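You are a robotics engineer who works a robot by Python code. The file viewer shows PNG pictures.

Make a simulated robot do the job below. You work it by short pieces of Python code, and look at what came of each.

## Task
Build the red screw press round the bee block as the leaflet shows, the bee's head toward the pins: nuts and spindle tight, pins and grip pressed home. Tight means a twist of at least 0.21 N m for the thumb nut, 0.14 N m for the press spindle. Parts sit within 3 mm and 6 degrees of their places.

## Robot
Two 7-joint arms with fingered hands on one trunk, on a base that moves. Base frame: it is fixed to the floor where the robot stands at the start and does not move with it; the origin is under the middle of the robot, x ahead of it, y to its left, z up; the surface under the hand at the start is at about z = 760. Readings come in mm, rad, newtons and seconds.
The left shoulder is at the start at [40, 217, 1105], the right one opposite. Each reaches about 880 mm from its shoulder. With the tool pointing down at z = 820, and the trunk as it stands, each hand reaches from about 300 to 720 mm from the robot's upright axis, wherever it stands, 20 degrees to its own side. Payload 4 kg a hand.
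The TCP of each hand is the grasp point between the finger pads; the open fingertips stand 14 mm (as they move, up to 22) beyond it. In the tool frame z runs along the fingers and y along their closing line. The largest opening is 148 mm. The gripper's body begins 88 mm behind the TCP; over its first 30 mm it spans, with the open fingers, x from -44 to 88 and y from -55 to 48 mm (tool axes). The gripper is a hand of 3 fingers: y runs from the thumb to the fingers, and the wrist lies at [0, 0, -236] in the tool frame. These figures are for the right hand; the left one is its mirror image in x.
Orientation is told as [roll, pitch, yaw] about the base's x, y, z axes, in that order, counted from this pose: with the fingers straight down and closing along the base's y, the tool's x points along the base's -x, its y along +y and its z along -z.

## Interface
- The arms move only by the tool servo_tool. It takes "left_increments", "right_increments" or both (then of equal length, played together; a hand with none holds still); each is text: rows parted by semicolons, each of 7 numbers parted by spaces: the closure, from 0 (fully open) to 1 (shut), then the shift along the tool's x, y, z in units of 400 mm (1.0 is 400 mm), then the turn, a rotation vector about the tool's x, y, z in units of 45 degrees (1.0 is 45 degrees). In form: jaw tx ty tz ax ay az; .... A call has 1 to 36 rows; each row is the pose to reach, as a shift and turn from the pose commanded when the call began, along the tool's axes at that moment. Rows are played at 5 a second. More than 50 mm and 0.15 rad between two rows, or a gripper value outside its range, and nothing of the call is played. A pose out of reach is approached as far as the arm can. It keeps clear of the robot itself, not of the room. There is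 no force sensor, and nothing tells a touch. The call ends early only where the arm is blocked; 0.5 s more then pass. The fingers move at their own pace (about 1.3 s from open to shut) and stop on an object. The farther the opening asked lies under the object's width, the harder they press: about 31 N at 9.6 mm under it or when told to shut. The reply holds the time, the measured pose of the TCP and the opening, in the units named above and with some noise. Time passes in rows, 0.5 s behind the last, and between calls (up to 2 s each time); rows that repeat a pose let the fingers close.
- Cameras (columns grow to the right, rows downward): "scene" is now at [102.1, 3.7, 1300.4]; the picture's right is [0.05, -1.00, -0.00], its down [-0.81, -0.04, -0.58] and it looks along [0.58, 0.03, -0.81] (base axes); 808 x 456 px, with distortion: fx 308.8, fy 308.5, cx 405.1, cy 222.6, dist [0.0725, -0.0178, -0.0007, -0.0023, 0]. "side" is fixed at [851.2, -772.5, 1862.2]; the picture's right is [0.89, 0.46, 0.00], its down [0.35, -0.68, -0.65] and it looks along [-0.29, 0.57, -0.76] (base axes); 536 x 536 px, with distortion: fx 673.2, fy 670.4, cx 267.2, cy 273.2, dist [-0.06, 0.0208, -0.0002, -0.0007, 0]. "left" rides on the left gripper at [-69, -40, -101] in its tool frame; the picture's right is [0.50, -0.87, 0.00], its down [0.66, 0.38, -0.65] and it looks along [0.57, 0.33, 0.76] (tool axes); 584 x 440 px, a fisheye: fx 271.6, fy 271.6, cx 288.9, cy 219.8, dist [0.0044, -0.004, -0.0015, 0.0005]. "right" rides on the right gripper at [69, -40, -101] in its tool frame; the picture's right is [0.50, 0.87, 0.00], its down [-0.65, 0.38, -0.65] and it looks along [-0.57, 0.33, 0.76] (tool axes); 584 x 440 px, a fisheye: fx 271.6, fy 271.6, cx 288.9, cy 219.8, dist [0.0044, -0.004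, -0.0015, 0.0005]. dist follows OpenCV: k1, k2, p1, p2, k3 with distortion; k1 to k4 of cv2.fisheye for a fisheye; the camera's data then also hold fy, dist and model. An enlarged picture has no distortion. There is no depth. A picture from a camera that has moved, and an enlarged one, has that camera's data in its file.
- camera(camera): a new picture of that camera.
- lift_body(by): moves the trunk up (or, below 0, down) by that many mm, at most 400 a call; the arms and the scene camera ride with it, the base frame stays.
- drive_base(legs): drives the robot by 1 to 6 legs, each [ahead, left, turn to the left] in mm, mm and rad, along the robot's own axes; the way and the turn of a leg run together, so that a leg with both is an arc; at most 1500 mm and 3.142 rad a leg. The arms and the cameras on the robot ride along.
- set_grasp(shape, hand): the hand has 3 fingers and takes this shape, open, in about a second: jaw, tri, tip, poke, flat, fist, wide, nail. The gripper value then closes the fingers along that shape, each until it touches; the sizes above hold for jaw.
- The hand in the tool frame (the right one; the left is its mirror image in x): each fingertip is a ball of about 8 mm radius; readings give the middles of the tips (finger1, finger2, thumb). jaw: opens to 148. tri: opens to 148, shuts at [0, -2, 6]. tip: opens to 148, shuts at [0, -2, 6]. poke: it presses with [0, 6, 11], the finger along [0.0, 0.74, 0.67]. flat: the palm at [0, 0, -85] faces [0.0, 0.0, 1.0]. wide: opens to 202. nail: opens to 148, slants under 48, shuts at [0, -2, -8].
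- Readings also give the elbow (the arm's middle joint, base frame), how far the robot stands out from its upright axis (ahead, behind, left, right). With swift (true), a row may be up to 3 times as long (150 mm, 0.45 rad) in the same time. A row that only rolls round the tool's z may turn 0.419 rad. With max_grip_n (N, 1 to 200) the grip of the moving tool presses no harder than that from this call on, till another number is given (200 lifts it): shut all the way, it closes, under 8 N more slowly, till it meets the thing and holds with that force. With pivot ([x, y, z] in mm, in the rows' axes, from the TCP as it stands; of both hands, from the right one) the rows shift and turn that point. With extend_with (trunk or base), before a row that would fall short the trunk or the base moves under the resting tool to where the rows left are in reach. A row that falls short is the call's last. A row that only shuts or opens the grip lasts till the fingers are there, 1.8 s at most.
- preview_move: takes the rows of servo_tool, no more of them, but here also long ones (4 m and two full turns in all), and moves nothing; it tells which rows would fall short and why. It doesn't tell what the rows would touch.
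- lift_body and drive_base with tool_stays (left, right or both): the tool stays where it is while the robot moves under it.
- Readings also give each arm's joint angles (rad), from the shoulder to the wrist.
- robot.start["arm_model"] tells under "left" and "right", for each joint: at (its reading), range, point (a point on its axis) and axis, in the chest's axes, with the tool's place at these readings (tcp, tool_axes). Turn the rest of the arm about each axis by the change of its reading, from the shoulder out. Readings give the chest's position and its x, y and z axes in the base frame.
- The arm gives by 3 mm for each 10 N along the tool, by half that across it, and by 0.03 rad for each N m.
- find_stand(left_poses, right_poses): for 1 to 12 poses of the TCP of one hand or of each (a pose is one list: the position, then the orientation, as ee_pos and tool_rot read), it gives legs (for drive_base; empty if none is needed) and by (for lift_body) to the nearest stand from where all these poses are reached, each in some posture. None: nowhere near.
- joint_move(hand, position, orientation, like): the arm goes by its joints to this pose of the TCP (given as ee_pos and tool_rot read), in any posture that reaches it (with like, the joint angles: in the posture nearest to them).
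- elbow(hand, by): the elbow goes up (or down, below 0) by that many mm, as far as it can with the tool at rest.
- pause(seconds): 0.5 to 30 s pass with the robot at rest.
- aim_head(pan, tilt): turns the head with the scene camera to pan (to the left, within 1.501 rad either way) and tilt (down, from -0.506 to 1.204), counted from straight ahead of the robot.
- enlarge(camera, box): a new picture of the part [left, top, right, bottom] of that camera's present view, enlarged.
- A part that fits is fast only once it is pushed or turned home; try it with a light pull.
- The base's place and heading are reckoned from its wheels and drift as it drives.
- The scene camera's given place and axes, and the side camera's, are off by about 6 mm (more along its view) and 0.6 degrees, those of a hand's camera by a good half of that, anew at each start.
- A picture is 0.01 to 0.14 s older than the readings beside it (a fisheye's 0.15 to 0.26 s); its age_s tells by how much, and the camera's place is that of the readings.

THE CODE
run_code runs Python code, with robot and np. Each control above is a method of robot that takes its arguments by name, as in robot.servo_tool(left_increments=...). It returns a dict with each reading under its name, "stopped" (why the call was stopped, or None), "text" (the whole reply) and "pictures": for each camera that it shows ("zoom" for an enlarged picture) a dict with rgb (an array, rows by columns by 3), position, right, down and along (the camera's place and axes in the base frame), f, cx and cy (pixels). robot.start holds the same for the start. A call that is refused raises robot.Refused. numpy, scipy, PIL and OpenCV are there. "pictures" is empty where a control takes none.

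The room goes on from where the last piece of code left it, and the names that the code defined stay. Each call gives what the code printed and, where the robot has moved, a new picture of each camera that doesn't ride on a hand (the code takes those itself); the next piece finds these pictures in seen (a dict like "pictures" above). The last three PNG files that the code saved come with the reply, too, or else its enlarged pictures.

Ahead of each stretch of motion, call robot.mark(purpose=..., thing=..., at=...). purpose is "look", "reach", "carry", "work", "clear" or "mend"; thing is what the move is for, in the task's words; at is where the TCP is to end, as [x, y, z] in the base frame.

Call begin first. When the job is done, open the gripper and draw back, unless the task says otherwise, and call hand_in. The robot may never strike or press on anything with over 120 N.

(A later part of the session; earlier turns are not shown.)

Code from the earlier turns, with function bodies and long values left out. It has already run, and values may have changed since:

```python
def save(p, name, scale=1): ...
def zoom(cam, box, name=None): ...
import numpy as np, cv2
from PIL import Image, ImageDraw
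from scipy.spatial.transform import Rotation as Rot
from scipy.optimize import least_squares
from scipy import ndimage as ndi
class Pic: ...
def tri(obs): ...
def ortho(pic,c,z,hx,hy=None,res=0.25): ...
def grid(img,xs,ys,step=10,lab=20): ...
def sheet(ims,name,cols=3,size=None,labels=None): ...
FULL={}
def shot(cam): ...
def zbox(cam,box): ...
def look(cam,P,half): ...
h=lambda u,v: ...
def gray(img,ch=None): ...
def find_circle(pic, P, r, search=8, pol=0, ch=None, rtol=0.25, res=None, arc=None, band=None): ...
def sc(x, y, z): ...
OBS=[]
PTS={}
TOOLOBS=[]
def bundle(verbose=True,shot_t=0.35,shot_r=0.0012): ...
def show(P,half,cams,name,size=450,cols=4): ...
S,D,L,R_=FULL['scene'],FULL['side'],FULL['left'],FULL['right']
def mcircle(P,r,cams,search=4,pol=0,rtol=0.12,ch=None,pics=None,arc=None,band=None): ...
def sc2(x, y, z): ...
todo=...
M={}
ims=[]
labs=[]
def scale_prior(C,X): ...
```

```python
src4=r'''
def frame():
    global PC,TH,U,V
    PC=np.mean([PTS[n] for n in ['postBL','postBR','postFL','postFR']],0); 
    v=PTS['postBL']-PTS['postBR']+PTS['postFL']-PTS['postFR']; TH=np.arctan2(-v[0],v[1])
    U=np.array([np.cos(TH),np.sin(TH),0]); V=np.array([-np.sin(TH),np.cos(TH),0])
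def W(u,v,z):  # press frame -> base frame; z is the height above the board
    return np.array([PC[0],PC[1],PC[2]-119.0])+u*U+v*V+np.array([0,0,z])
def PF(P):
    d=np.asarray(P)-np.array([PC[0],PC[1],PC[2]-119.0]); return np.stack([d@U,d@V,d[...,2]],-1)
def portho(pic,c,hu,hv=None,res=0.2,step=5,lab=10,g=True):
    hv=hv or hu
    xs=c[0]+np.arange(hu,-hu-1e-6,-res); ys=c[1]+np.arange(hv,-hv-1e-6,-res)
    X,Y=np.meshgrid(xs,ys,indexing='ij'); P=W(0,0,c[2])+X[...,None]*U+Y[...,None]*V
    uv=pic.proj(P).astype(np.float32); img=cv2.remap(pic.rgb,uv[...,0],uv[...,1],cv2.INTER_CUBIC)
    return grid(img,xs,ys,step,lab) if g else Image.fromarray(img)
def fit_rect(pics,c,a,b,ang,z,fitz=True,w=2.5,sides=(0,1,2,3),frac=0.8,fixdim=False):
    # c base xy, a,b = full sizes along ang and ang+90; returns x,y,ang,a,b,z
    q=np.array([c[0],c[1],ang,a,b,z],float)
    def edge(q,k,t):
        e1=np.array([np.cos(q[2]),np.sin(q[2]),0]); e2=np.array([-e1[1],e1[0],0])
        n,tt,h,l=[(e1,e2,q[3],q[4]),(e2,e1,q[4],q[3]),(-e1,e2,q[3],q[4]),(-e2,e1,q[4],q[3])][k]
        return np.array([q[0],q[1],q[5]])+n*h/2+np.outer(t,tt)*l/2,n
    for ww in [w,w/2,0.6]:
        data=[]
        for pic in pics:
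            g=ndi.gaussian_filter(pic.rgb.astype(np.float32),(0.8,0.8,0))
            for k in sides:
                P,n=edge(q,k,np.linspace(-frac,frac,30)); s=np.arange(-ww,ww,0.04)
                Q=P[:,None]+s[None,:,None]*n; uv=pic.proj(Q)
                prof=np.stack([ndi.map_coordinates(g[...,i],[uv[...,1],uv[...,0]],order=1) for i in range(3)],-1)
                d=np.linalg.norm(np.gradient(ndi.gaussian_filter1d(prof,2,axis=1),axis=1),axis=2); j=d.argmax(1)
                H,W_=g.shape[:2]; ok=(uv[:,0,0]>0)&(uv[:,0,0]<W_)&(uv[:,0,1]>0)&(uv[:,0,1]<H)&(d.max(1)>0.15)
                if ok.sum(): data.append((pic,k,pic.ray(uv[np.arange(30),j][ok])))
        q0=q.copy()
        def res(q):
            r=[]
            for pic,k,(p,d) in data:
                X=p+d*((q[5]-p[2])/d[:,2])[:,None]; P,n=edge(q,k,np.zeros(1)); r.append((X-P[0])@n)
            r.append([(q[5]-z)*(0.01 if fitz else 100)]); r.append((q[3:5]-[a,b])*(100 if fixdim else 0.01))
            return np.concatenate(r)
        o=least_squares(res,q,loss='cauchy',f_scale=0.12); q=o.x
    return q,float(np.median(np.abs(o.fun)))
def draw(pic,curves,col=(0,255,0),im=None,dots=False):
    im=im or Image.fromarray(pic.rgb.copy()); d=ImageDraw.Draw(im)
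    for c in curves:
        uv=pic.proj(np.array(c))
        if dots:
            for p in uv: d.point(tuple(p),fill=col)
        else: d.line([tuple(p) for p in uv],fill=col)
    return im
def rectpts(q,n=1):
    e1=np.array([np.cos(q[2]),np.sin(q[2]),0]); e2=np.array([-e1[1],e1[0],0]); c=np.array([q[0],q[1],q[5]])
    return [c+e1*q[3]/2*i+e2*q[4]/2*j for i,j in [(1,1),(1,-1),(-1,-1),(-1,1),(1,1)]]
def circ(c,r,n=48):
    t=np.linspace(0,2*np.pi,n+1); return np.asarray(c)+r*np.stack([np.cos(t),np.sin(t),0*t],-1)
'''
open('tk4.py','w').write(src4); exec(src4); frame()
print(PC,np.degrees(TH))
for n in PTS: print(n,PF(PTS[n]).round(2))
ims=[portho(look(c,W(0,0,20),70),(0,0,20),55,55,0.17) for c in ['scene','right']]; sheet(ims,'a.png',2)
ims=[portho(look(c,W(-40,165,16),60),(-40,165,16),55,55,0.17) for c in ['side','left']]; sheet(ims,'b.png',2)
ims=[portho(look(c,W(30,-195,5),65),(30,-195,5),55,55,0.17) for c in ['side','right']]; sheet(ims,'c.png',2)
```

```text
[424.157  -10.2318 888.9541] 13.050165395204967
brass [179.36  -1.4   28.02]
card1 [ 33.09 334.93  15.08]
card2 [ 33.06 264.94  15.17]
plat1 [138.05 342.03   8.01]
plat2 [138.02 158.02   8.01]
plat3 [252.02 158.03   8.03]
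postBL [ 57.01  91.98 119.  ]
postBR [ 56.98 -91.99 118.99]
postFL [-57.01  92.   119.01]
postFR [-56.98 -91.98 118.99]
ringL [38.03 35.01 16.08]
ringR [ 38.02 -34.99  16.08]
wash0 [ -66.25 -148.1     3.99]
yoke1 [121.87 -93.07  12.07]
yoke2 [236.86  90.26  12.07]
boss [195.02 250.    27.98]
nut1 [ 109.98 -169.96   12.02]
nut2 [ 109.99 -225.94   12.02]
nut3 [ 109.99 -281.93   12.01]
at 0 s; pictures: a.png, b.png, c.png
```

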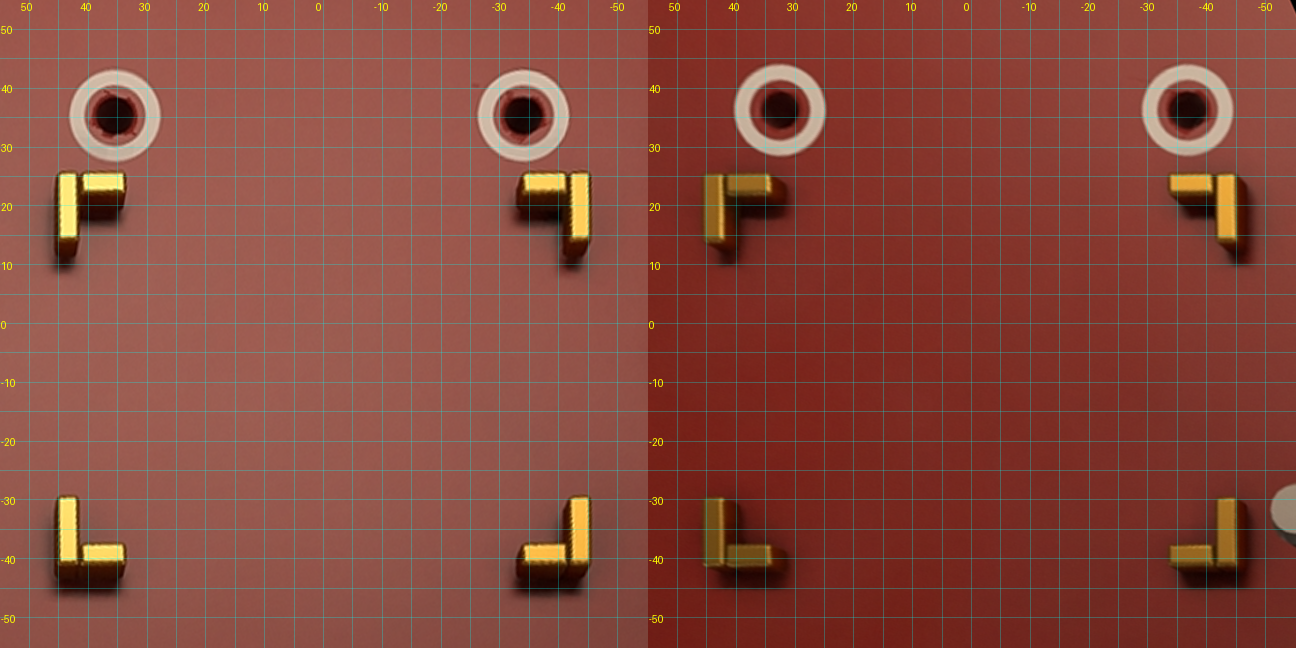

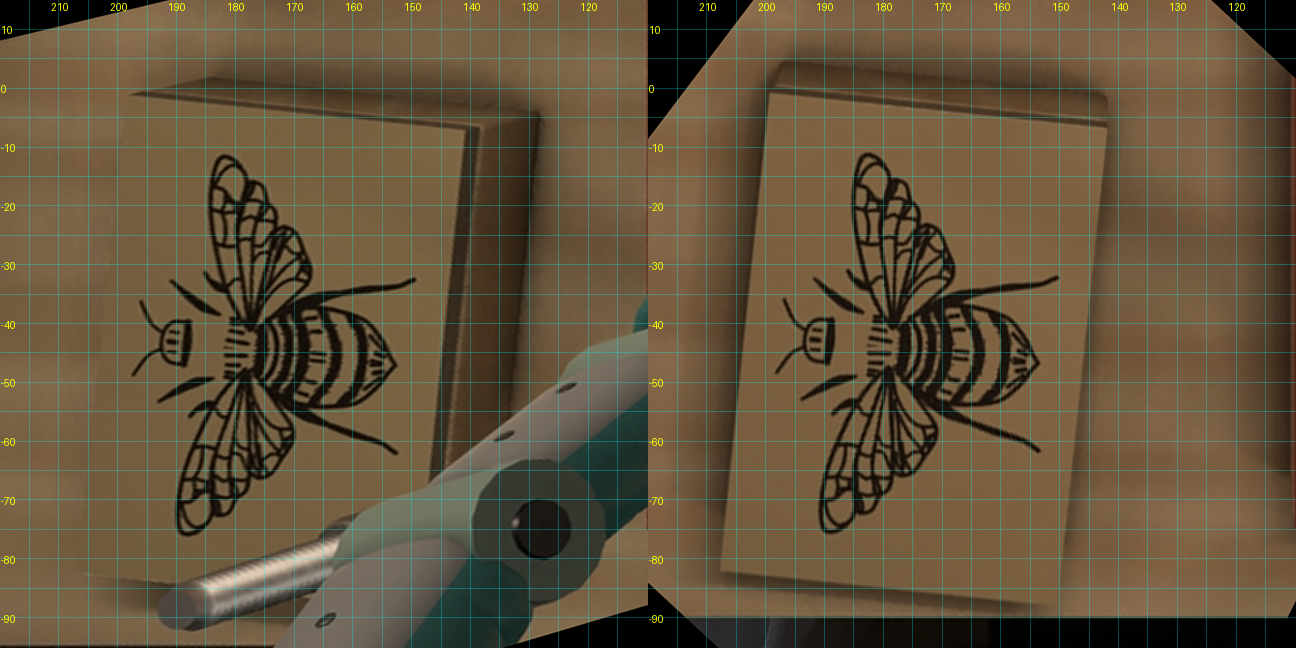

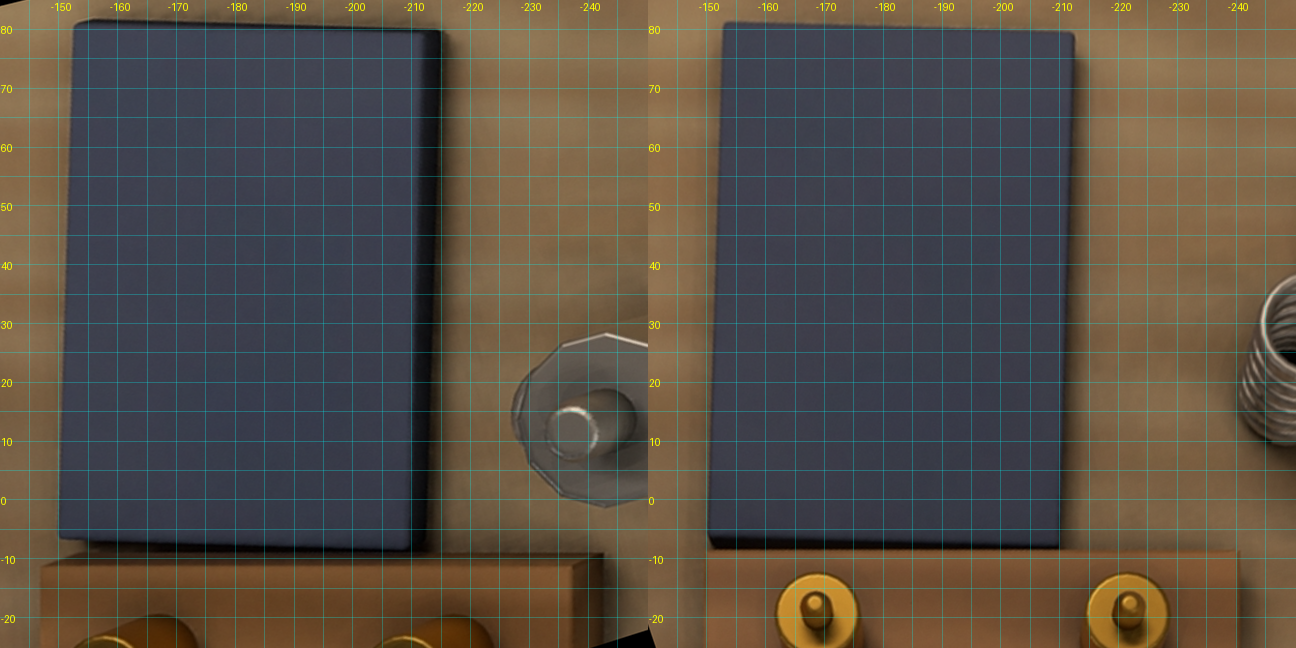

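```python
RQ={}
def rshow(n,q,pics,name=None):
    print(n,'uvz',PF([q[0],q[1],q[5]]).round(2),'ang',np.degrees(q[2]-TH).round(2),'size',q[3:5].round(2))
    return [draw(p,[rectpts(q)]) for p in pics]
ims=[]
c=W(-44.5,174.5,15); pics=[look(k,c,60) for k in ['scene','side','left']]
q,e=fit_rect(pics,c,82,58,TH-np.radians(5.8),c[2],w=1.0); RQ['block']=q; ims+=rshow('block',q,pics); print(e)
c=W(36.5,-181,5); pics=[look(k,c,60) for k in ['scene','side','right']]
q,e=fit_rect(pics,c,88,60,TH-np.radians(1.7),c[2],w=1.0); RQ['pad']=q; ims+=rshow('pad',q,pics); print(e)
c=W(-5,300,15); pics=[look(k,c,80) for k in ['scene','side','left']]
q,e=fit_rect(pics,c,94,120,TH,c[2],w=4); RQ['card']=q; ims+=rshow('card',q,pics); print(e)
sheet(ims,'a.png',3,450)
todo={'wash1':(W(170,-170,10),4.3,'scene side right',0),'wash2':(W(170,-226,10),4.3,'scene side right',0),'wash3':(W(170,-282,10),4.3,'scene side right',0),
'nut4':(W(110,-338,12),4.25,'side right',1),
'pin1':(W(-20,-170,25),7,'scene side right',0),'pin2':(W(-20,-220,25),7,'scene side right',0),
'grip':(W(43,186,14),25,'scene left',0),
}
ims=[];labs=[]
for n,(P,r,cams,pol) in todo.items():
    m=mcircle(P,r,cams.split(),pol=pol,search=6); M[n]=m; print(n,PF(m['X']).round(2),round(m['r'],2),m['e'])
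    for o in m['os']: ims.append(o['im']); labs.append(n+' '+o['pic'].cam)
sheet(ims,'b.png',7,190,labs)
```

```text
block uvz [-44.99 175.03  15.  ] ang -5.99 size [81.89 57.9 ]
0.04532448466530972
pad uvz [  36.52 -181.17    5.48] ang -1.64 size [87.71 59.62]
0.07762151461389896
card uvz [ -4.93 300.02  14.99] ang 0.01 size [ 95.21 120.15]
0.04426134539249916
wash1 [ 174.97 -169.96   12.01] 4.4 [0.01, 0.0, 0.01]
wash2 [ 174.96 -225.95   12.01] 4.4 [0.01, 0.01, 0.0]
wash3 [ 174.96 -281.94   12.03] 4.41 [0.0, 0.01, 0.01]
nut4 [ 109.97 -337.91   12.02] 4.29 [0.02, 0.02]
pin1 [ -25.06 -169.82   24.93] 6.51 [0.14, 0.16, 0.23]
pin2 [ -25.09 -219.86   25.14] 6.66 [0.06, 0.13, 0.18]
grip [ 45.66 185.41  10.84] 27.06 [0.38, 0.38]
at 0 s; pictures: a.png, b.png
```

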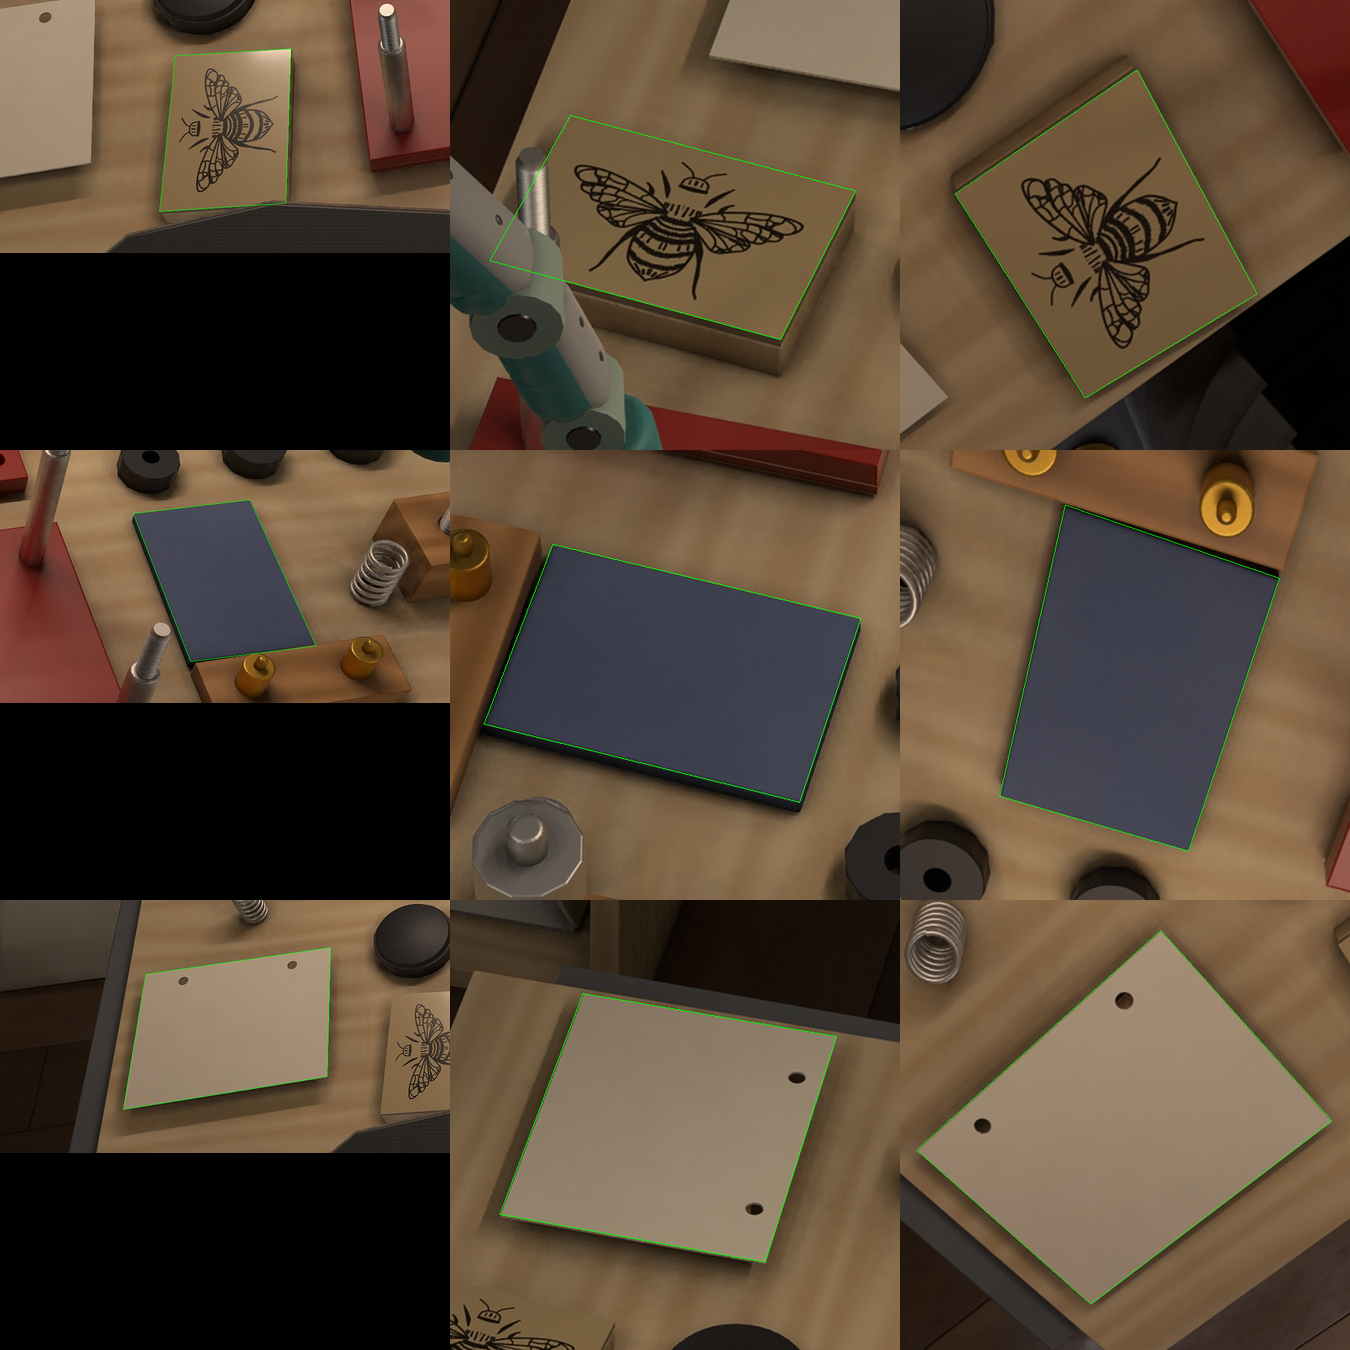

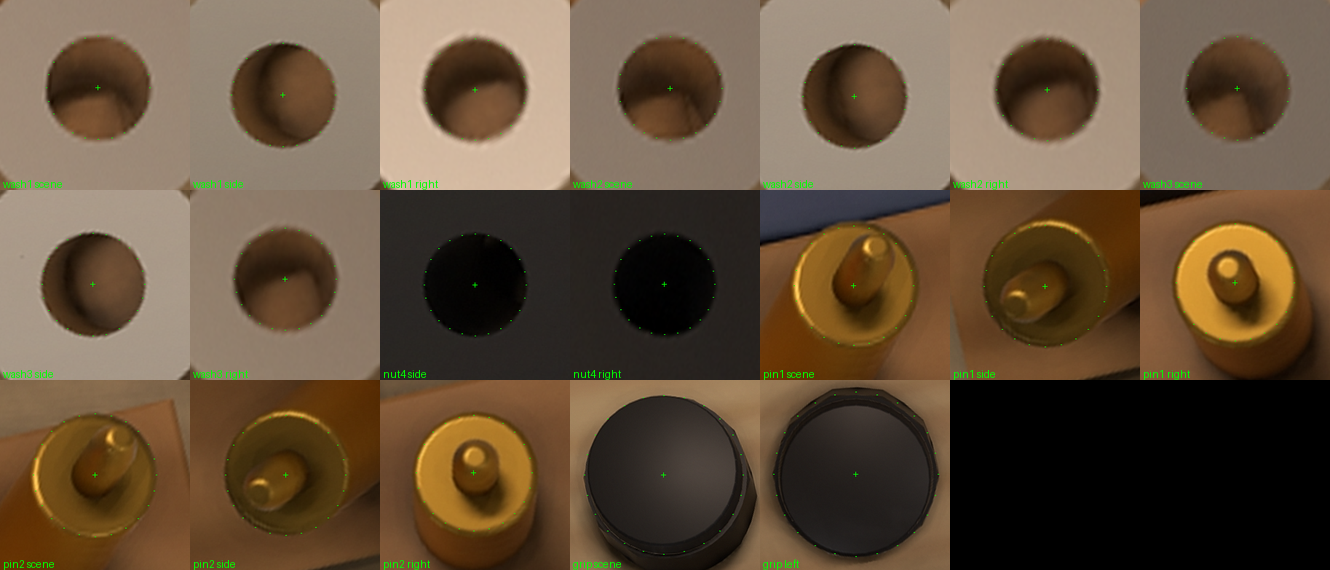

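```python
def elev(pic,c,hs,z0,z1,res=0.15,g=True):
    # picture warped onto the upright plane through c that faces the camera
    p,_=pic.pose(); d=np.asarray(c)-p; d[2]=0; d/=np.linalg.norm(d); s=np.array([-d[1],d[0],0])
    zs=np.arange(z1,z0-1e-6,-res); ss=np.arange(hs,-hs-1e-6,-res); Z,Sx=np.meshgrid(zs,ss,indexing='ij')
    P=np.array([c[0],c[1],W(0,0,0)[2]])+Sx[...,None]*s+Z[...,None]*np.array([0,0,1.])
    uv=pic.proj(P).astype(np.float32); img=cv2.remap(pic.rgb,uv[...,0],uv[...,1],cv2.INTER_CUBIC)
    return grid(img,zs,ss,5,10) if g else Image.fromarray(img)
todo={'spA':(W(240,-220,30),8.5,'scene side right',0),'spB':(W(240,-270,30),8.5,'scene side right',0),
'spC':(sc2(519,-272,800),8.5,'scene right',0),'spD':(sc2(467,314,800),8.5,'scene side left',0),
'spin':(sc2(606,-347,850),4,'scene side right',0)}
ims=[]
for n,(P,r,cams,pol) in todo.items():
    c=PF(P); print(n,c)
    for k in cams.split(): ims.append(portho(look(k,P,35),c,22,22,0.14,5,10))
sheet(ims,'a.png',4)
ims=[elev(look(k,PTS[n]-[0,0,50],70),PTS[n],20,5,125,0.13) for k,n in [('scene','postBL'),('side','postBL'),('side','postBR'),('scene','postBR')]]
sheet(ims,'b.png',4)
```

```text
spA [ 240. -220.   30.]
spB [ 240. -270.   30.]
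spC [  15.1613 -248.0289   30.0459]
spD [ 89.7742 296.4384  30.0459]
spin [  40.1886 -292.2871   80.0459]
at 0 s; pictures: a.png, b.png
```

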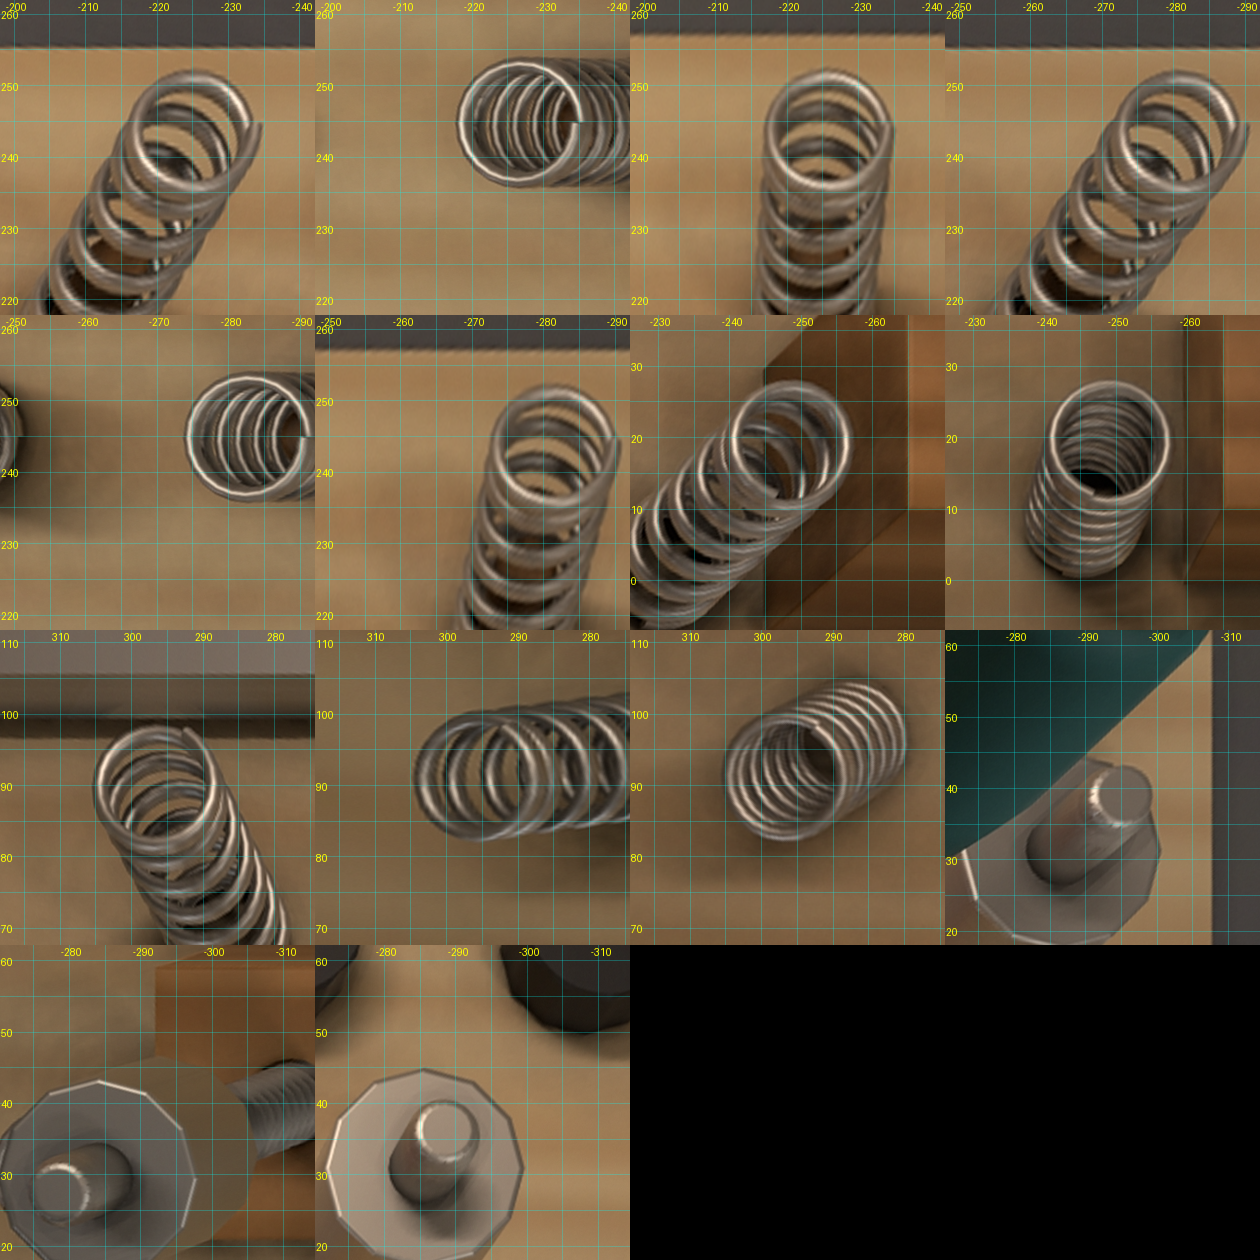

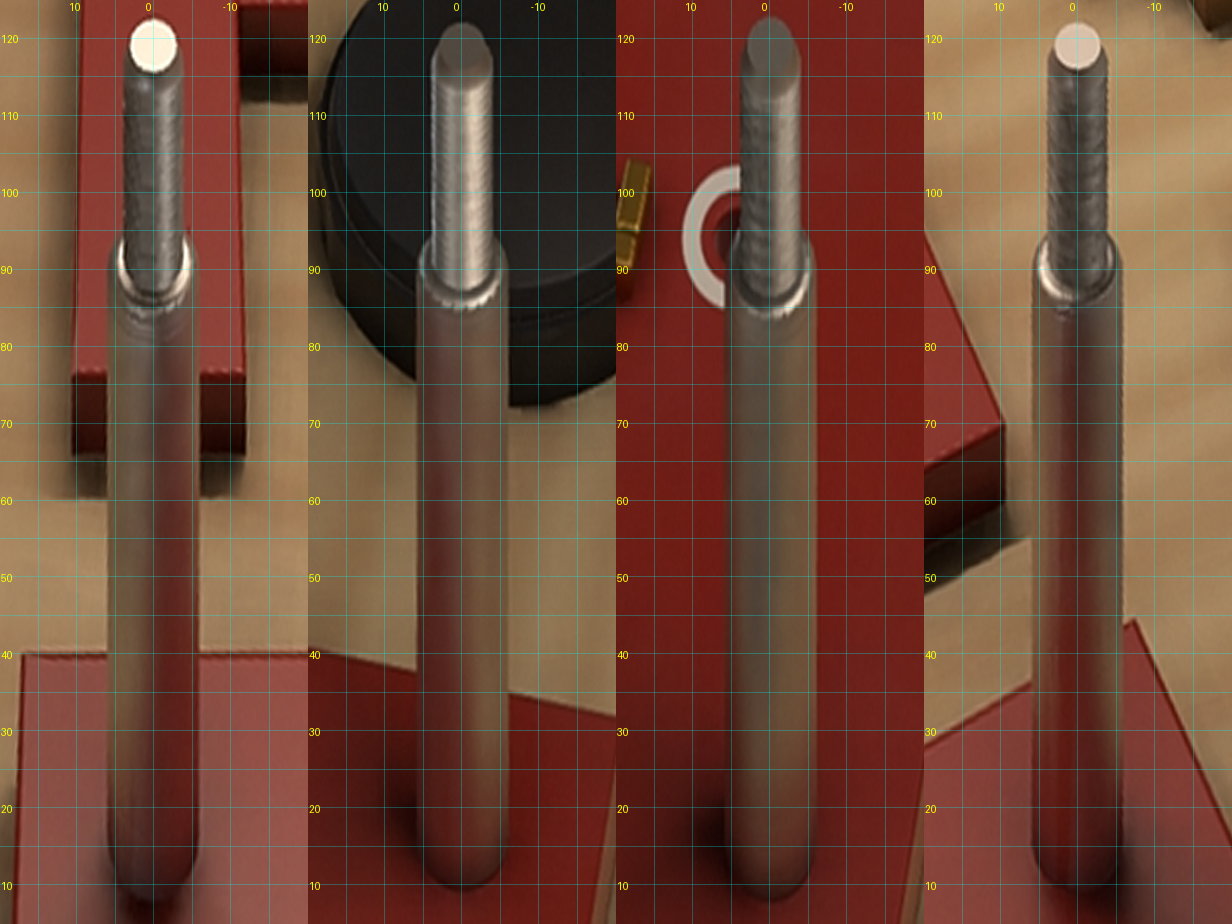

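```python
c=W(30,-285,50)
ims=[elev(look(k,c,65),c,25,0,110,0.13) for k in ['scene','side']]
c2=W(90.7,296.5,15); ims+=[elev(look('scene',c2,40),c2,15,-20,50,0.13)]
c2=W(-25,-170,15); ims+=[elev(look('side',c2,40),c2,15,-10,50,0.13)]
sheet(ims,'a.png',4)
ims=[]
for k in ['scene','side','left']: ims.append(portho(look(k,W(45,185,14),45),(45,185,14),35,35,0.16))
for k in ['scene','side','right']: ims.append(portho(look(k,W(110,-170,12),30),(110,-170,12),22,22,0.1))
for k in ['scene','side','right']: ims.append(portho(look(k,W(30,-285,81),30),(30,-285,81),22,22,0.1))
sheet(ims,'b.png',3)
ims=[portho(look(k,W(180,0,12),130),(180,0,12),85,125,0.2,10,20) for k in ['side']]
sheet(ims,'c.png',1)
```

```text
at 0 s; pictures: a.png, b.png, c.png
```

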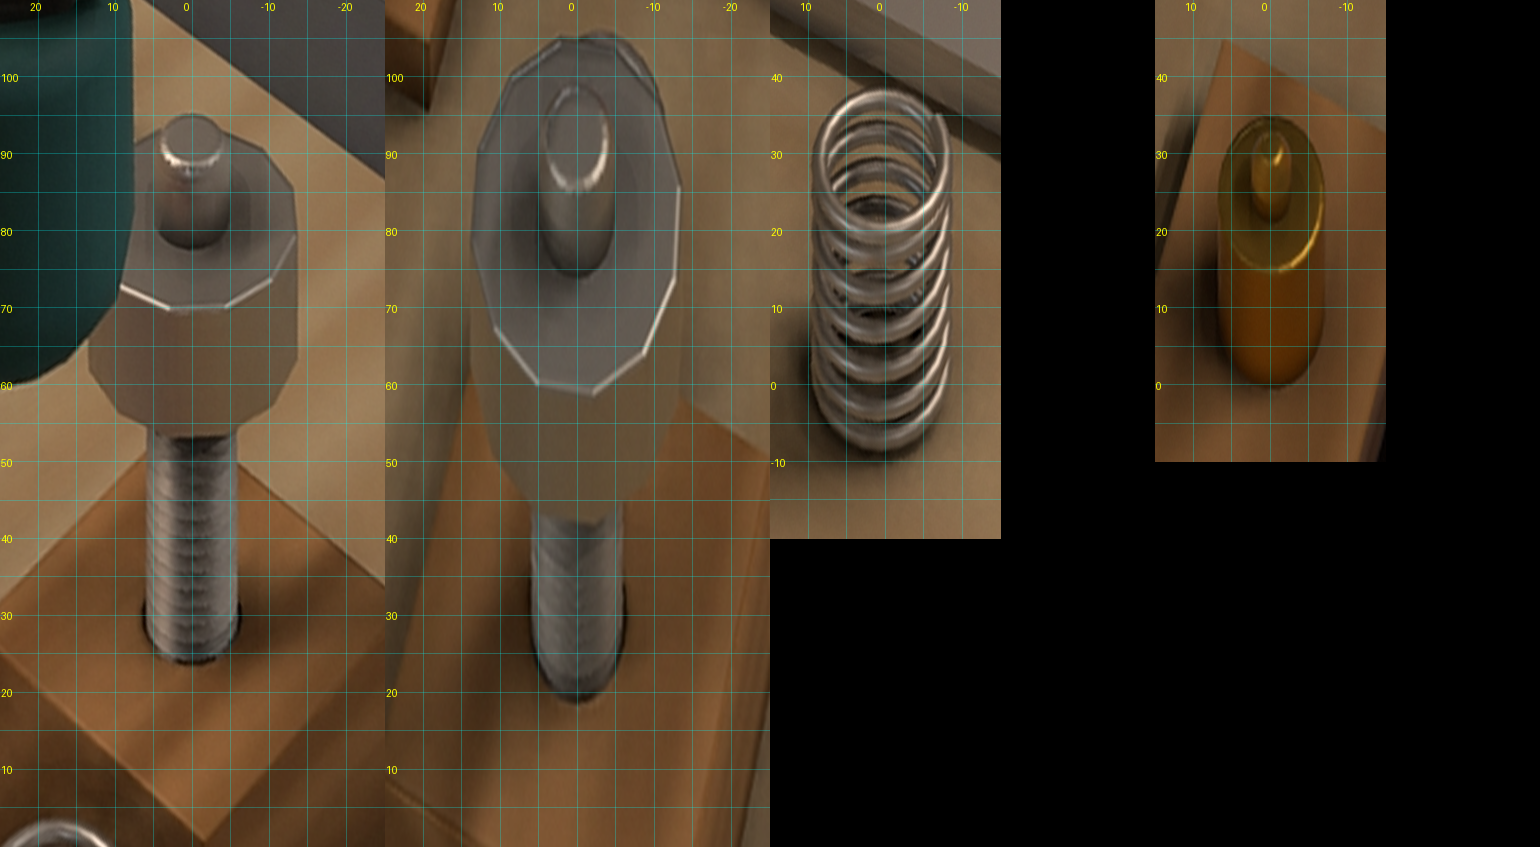

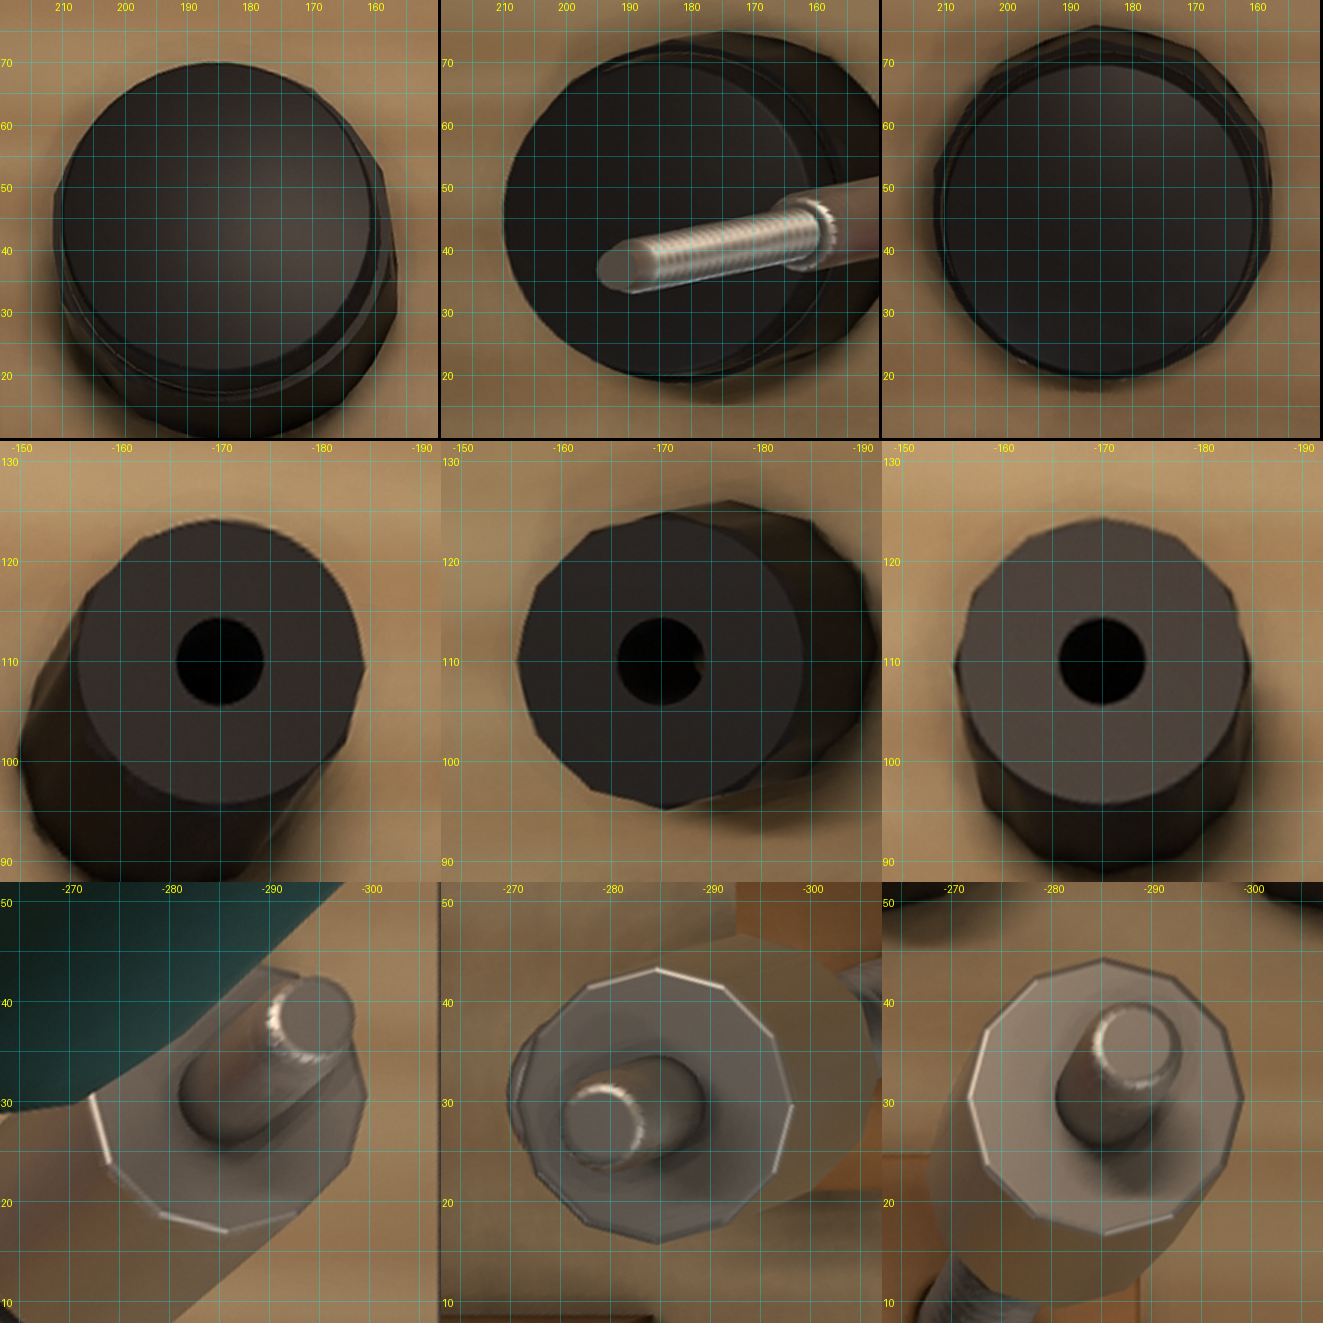

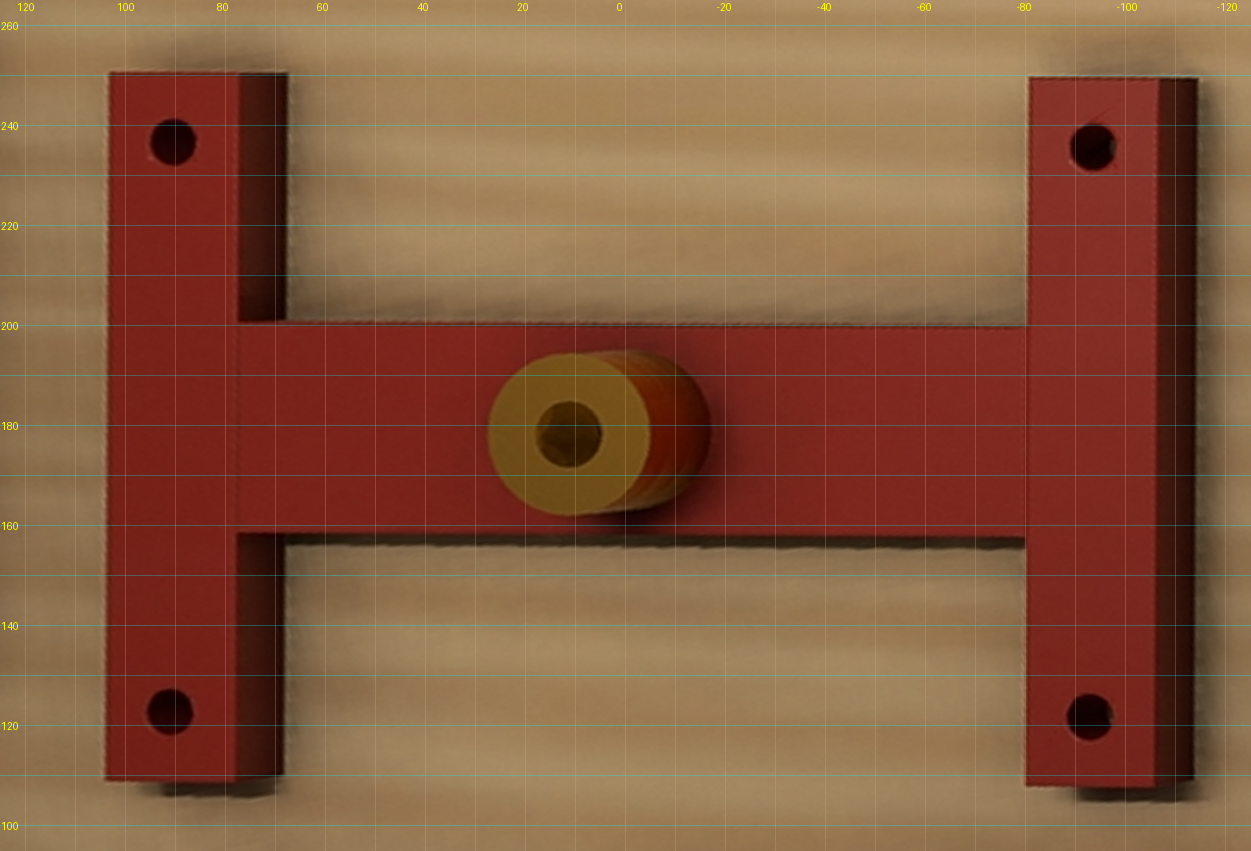

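```python
R0T=np.array([[-1,0,0],[0,1,0],[0,0,-1.]]).T
def rotm(rpy): return Rot.from_euler('xyz',rpy).as_matrix()@R0T
def rpy_of(R): return Rot.from_matrix(R@R0T.T).as_euler('xyz')
ST=dict(robot.start)
def tips(h,st=None):
    st=st or ST; return np.array(st[h+'_ee_pos'])+np.array(st[h+'_fingertips'])@rotm(st[h+'_tool_rot']).T
def ball(pic,P,r):
    p,R=pic.pose(); d=P-p; d/=np.linalg.norm(d); a=np.cross(d,R[:,1]); a/=np.linalg.norm(a); b=np.cross(d,a)
    return [P+r*(np.cos(t)*a+np.sin(t)*b) for t in np.linspace(0,2*np.pi,49)]
ims=[]
for hnd,cams in [('right',['scene','side','right']),('left',['side','left'])]:
  for c in cams:
    for T in tips(hnd):
        try:
            p=look(c,T+[0,0,10],32); im=draw(p,[ball(p,T,8)])
            uv=p.proj(T+[0,0,10]); e=np.abs(p.proj(T+[0,0,10]+30*p.R0[:,0])-uv).max()
            ims.append(im.transform((300,300),Image.EXTENT,(uv[0]-e,uv[1]-e,uv[0]+e,uv[1]+e),Image.BICUBIC))
        except Exception as ex: print(c,ex)
sheet(ims,'a.png',3)
print(tips('right'),tips('left'))
```

```text
[[ 342.987  -140.8131 1046.8594]
 [ 484.9879 -140.6119 1047.175 ]
 [ 413.3883 -264.4118 1047.4658]] [[ 575.2  243.1 1139.5]
 [ 432.5  244.2 1138.8]
 [ 504.1  120.7 1139.8]]
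at 0 s; pictures: a.png
```

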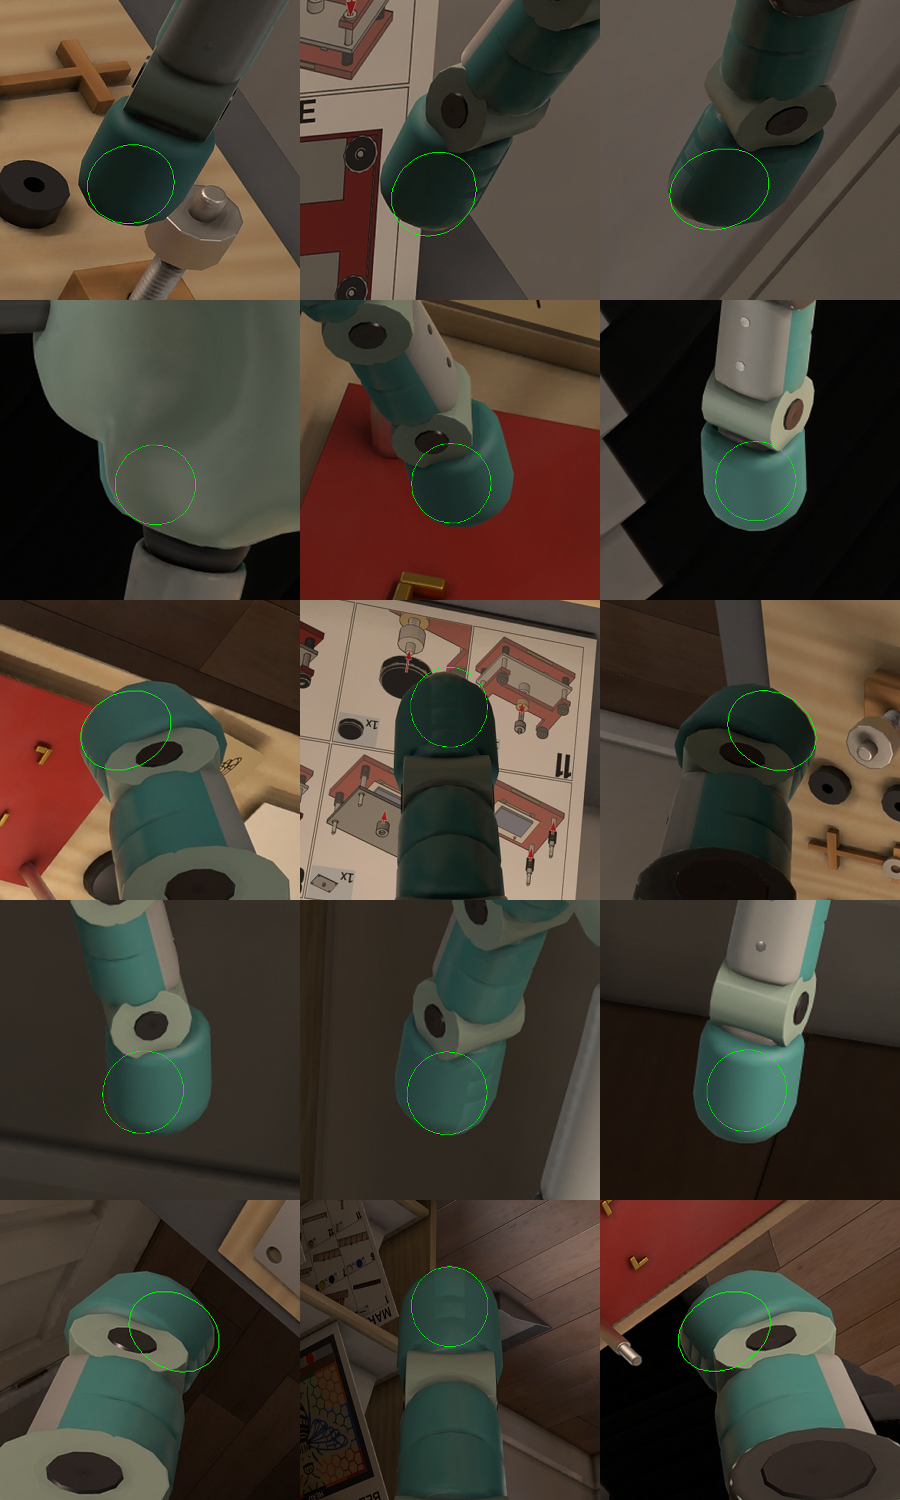

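```python
import time
AM=robot.start['arm_model']
def fk(h,q,full=False):
    m=AM[h]; R=np.eye(3); t=np.zeros(3); pts=[]
    for i in range(7):
        a=np.array(m['axis'][i]); a/=np.linalg.norm(a); p=np.array(m['point'][i])
        pts.append(R@p+t)
        Ri=Rot.from_rotvec(a*(q[i]-m['at'][i])).as_matrix()
        t=R@(p-Ri@p)+t; R=R@Ri
    P=R@np.array(m['tcp'])+t; Rt=R@np.array(m['tool_axes']).T
    return (P,Rt,np.array(pts)) if full else (P,Rt)
def ik(h,P,yaw,q0,base=(0,0,0),cz=1103.9,reg=0.5):
    Rb=Rot.from_euler('z',base[2]).as_matrix(); c=np.array([base[0],base[1],cz])+Rb@np.array([3.1,-1.6,0])
    Pc=Rb.T@(np.array(P)-c); Rc=Rb.T@rotm([0,0,yaw]); rg=np.array(AM[h]['range'])
    def f(q):
        p,R=fk(h,q); return np.concatenate([p-Pc,200*Rot.from_matrix(R@Rc.T).as_rotvec(),reg*(q-q0)[:6]])
    o=least_squares(f,np.clip(q0,rg[:,0]+.03,rg[:,1]-.03),bounds=(rg[:,0]+0.02,rg[:,1]-0.02)); return o.x,np.linalg.norm(o.fun[:6])
for hd in [0,13,20,25]:
    out=[]
    for h,n,P in [('right','spB',W(245,-282,30)),('right','spA',W(245,-226,30)),('right','FL',W(-57,92,120)),('right','FR',W(-57,-92,120)),('left','boss',W(195,250,25)),('left','bossUp',W(195,250,160)),('left','C',W(0,0,160)),('left','block',W(-45,175,15))]:
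        q,e=ik(h,P,0.6,np.array(AM[h]['at']),(0,0,np.radians(hd))); out.append('%s e%.0f q4 %.2f q7 %.2f'%(n,e,q[3],q[6]))
    print(hd,out)
pz=lambda P,y:[float(v) for v in P]+[0,0,y]
r=robot.find_stand(left_poses=[pz(W(195,250,25),0),pz(W(-45,175,15),0),pz(W(0,0,160),0),pz(W(-5,300,20),0)],right_poses=[pz(W(245,-282,30),0.5),pz(W(245,-226,30),0.5),pz(W(-57,92,120),0.5),pz(W(-57,-92,120),0.5),pz(W(-66,-148,15),0.5)])
print(r['text'])
# leaflet corners
for n,obs in {'BL':[(S,(371,145.5)),(D,(442,278)),(R_,h_:=((674-.5)/2,(548-.5)/2))],'BR':[(S,(527,127)),(D,(380,483)),(R_,((313-.5)/2,(474-.5)/2))]}.items():
    X,e=tri(obs); print(n,PF(X),e)
```

```text
0 ['spB e30 q4 0.19 q7 0.58', 'spA e23 q4 0.19 q7 0.64', 'FL e0 q4 1.93 q7 2.15', 'FR e0 q4 2.15 q7 1.84', 'boss e0 q4 1.43 q7 -0.73', 'bossUp e0 q4 1.44 q7 -0.86', 'C e0 q4 1.80 q7 0.02', 'block e0 q4 2.32 q7 0.23']
13 ['spB e0 q4 0.33 q7 0.56', 'spA e0 q4 0.61 q7 0.79', 'FL e0 q4 2.11 q7 2.33', 'FR e0 q4 2.34 q7 1.99', 'boss e0 q4 1.13 q7 -0.91', 'bossUp e0 q4 1.14 q7 -1.03', 'C e0 q4 1.60 q7 -0.15', 'block e0 q4 2.14 q7 0.05']
20 ['spB e0 q4 0.75 q7 0.77', 'spA e0 q4 0.89 q7 0.93', 'FL e0 q4 2.21 q7 2.42', 'FR e0 q4 2.43 q7 2.06', 'boss e0 q4 0.93 q7 -1.04', 'bossUp e0 q4 0.94 q7 -1.15', 'C e0 q4 1.49 q7 -0.25', 'block e0 q4 2.05 q7 -0.05']
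25 ['spB e0 q4 0.91 q7 0.84', 'spA e0 q4 1.03 q7 1.00', 'FL e0 q4 2.28 q7 2.49', 'FR e1 q4 2.49 q7 2.11', 'boss e0 q4 0.74 q7 -1.16', 'bossUp e0 q4 0.76 q7 -1.27', 'C e0 q4 1.41 q7 -0.32', 'block e0 q4 1.98 q7 -0.12']
legs: [[75.0, -75.0, 0.0], [0.0, 0.0, 0.262]]
by: -200.0
BL [362.8924  87.4027 -14.1326] [26.49, 44.36, 19.88]
BR [ 322.2221 -354.9438   -2.063 ] [1.13, 0.46, 0.81]
at 0 s; pictures: scene, side
```

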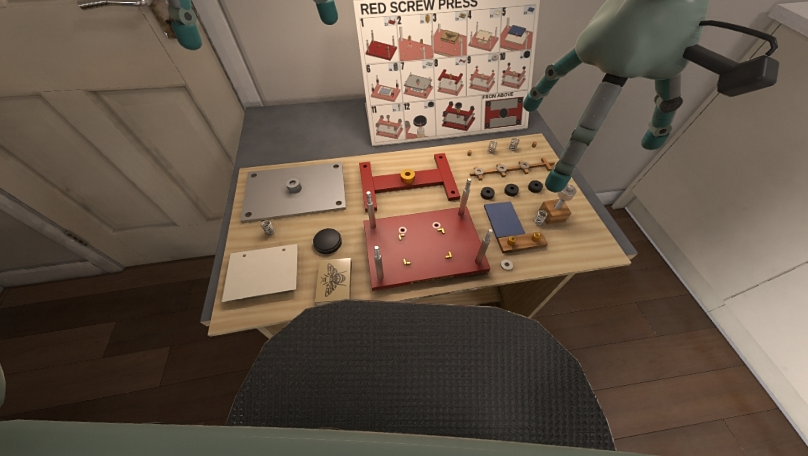

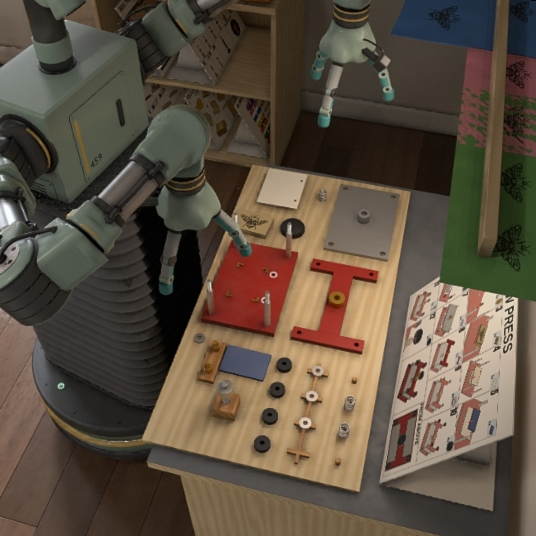

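```python
def toolpts(h,pts,st=None):
    st=st or ST; return np.array(st[h+'_ee_pos'])+np.array(pts,float)@rotm(st[h+'_tool_rot']).T
def rings(h,sgn):
    t=np.linspace(0,2*np.pi,49); cur=[]
    for r,z in [(50,-88),(50,-118)]: cur.append(toolpts(h,np.stack([r*np.cos(t),r*np.sin(t),0*t+z],-1)))
    d=np.array([sgn*0.866,-0.5,0]); 
    for z in [-80,-100,-120]: cur.append(toolpts(h,[d*r+[0,0,z] for r in (60,120)]))
    for r in [60,80,100,120]: cur.append(toolpts(h,[d*r+[0,0,z] for z in (-80,-120)]))
    return cur
p=zbox('scene',[560,0,808,150]); draw(p,rings('right',1)).save('a.png')
p=look('side',toolpts('left',[[0,0,-70]])[0],130); draw(p,rings('left',-1)).resize((1000,1000),Image.LANCZOS).save('b.png')
p=look('side',toolpts('right',[[0,0,-70]])[0],130); draw(p,rings('right',1)).resize((800,800),Image.LANCZOS).save('c.png')
```

```text
at 0 s; pictures: a.png, b.png, c.png
```

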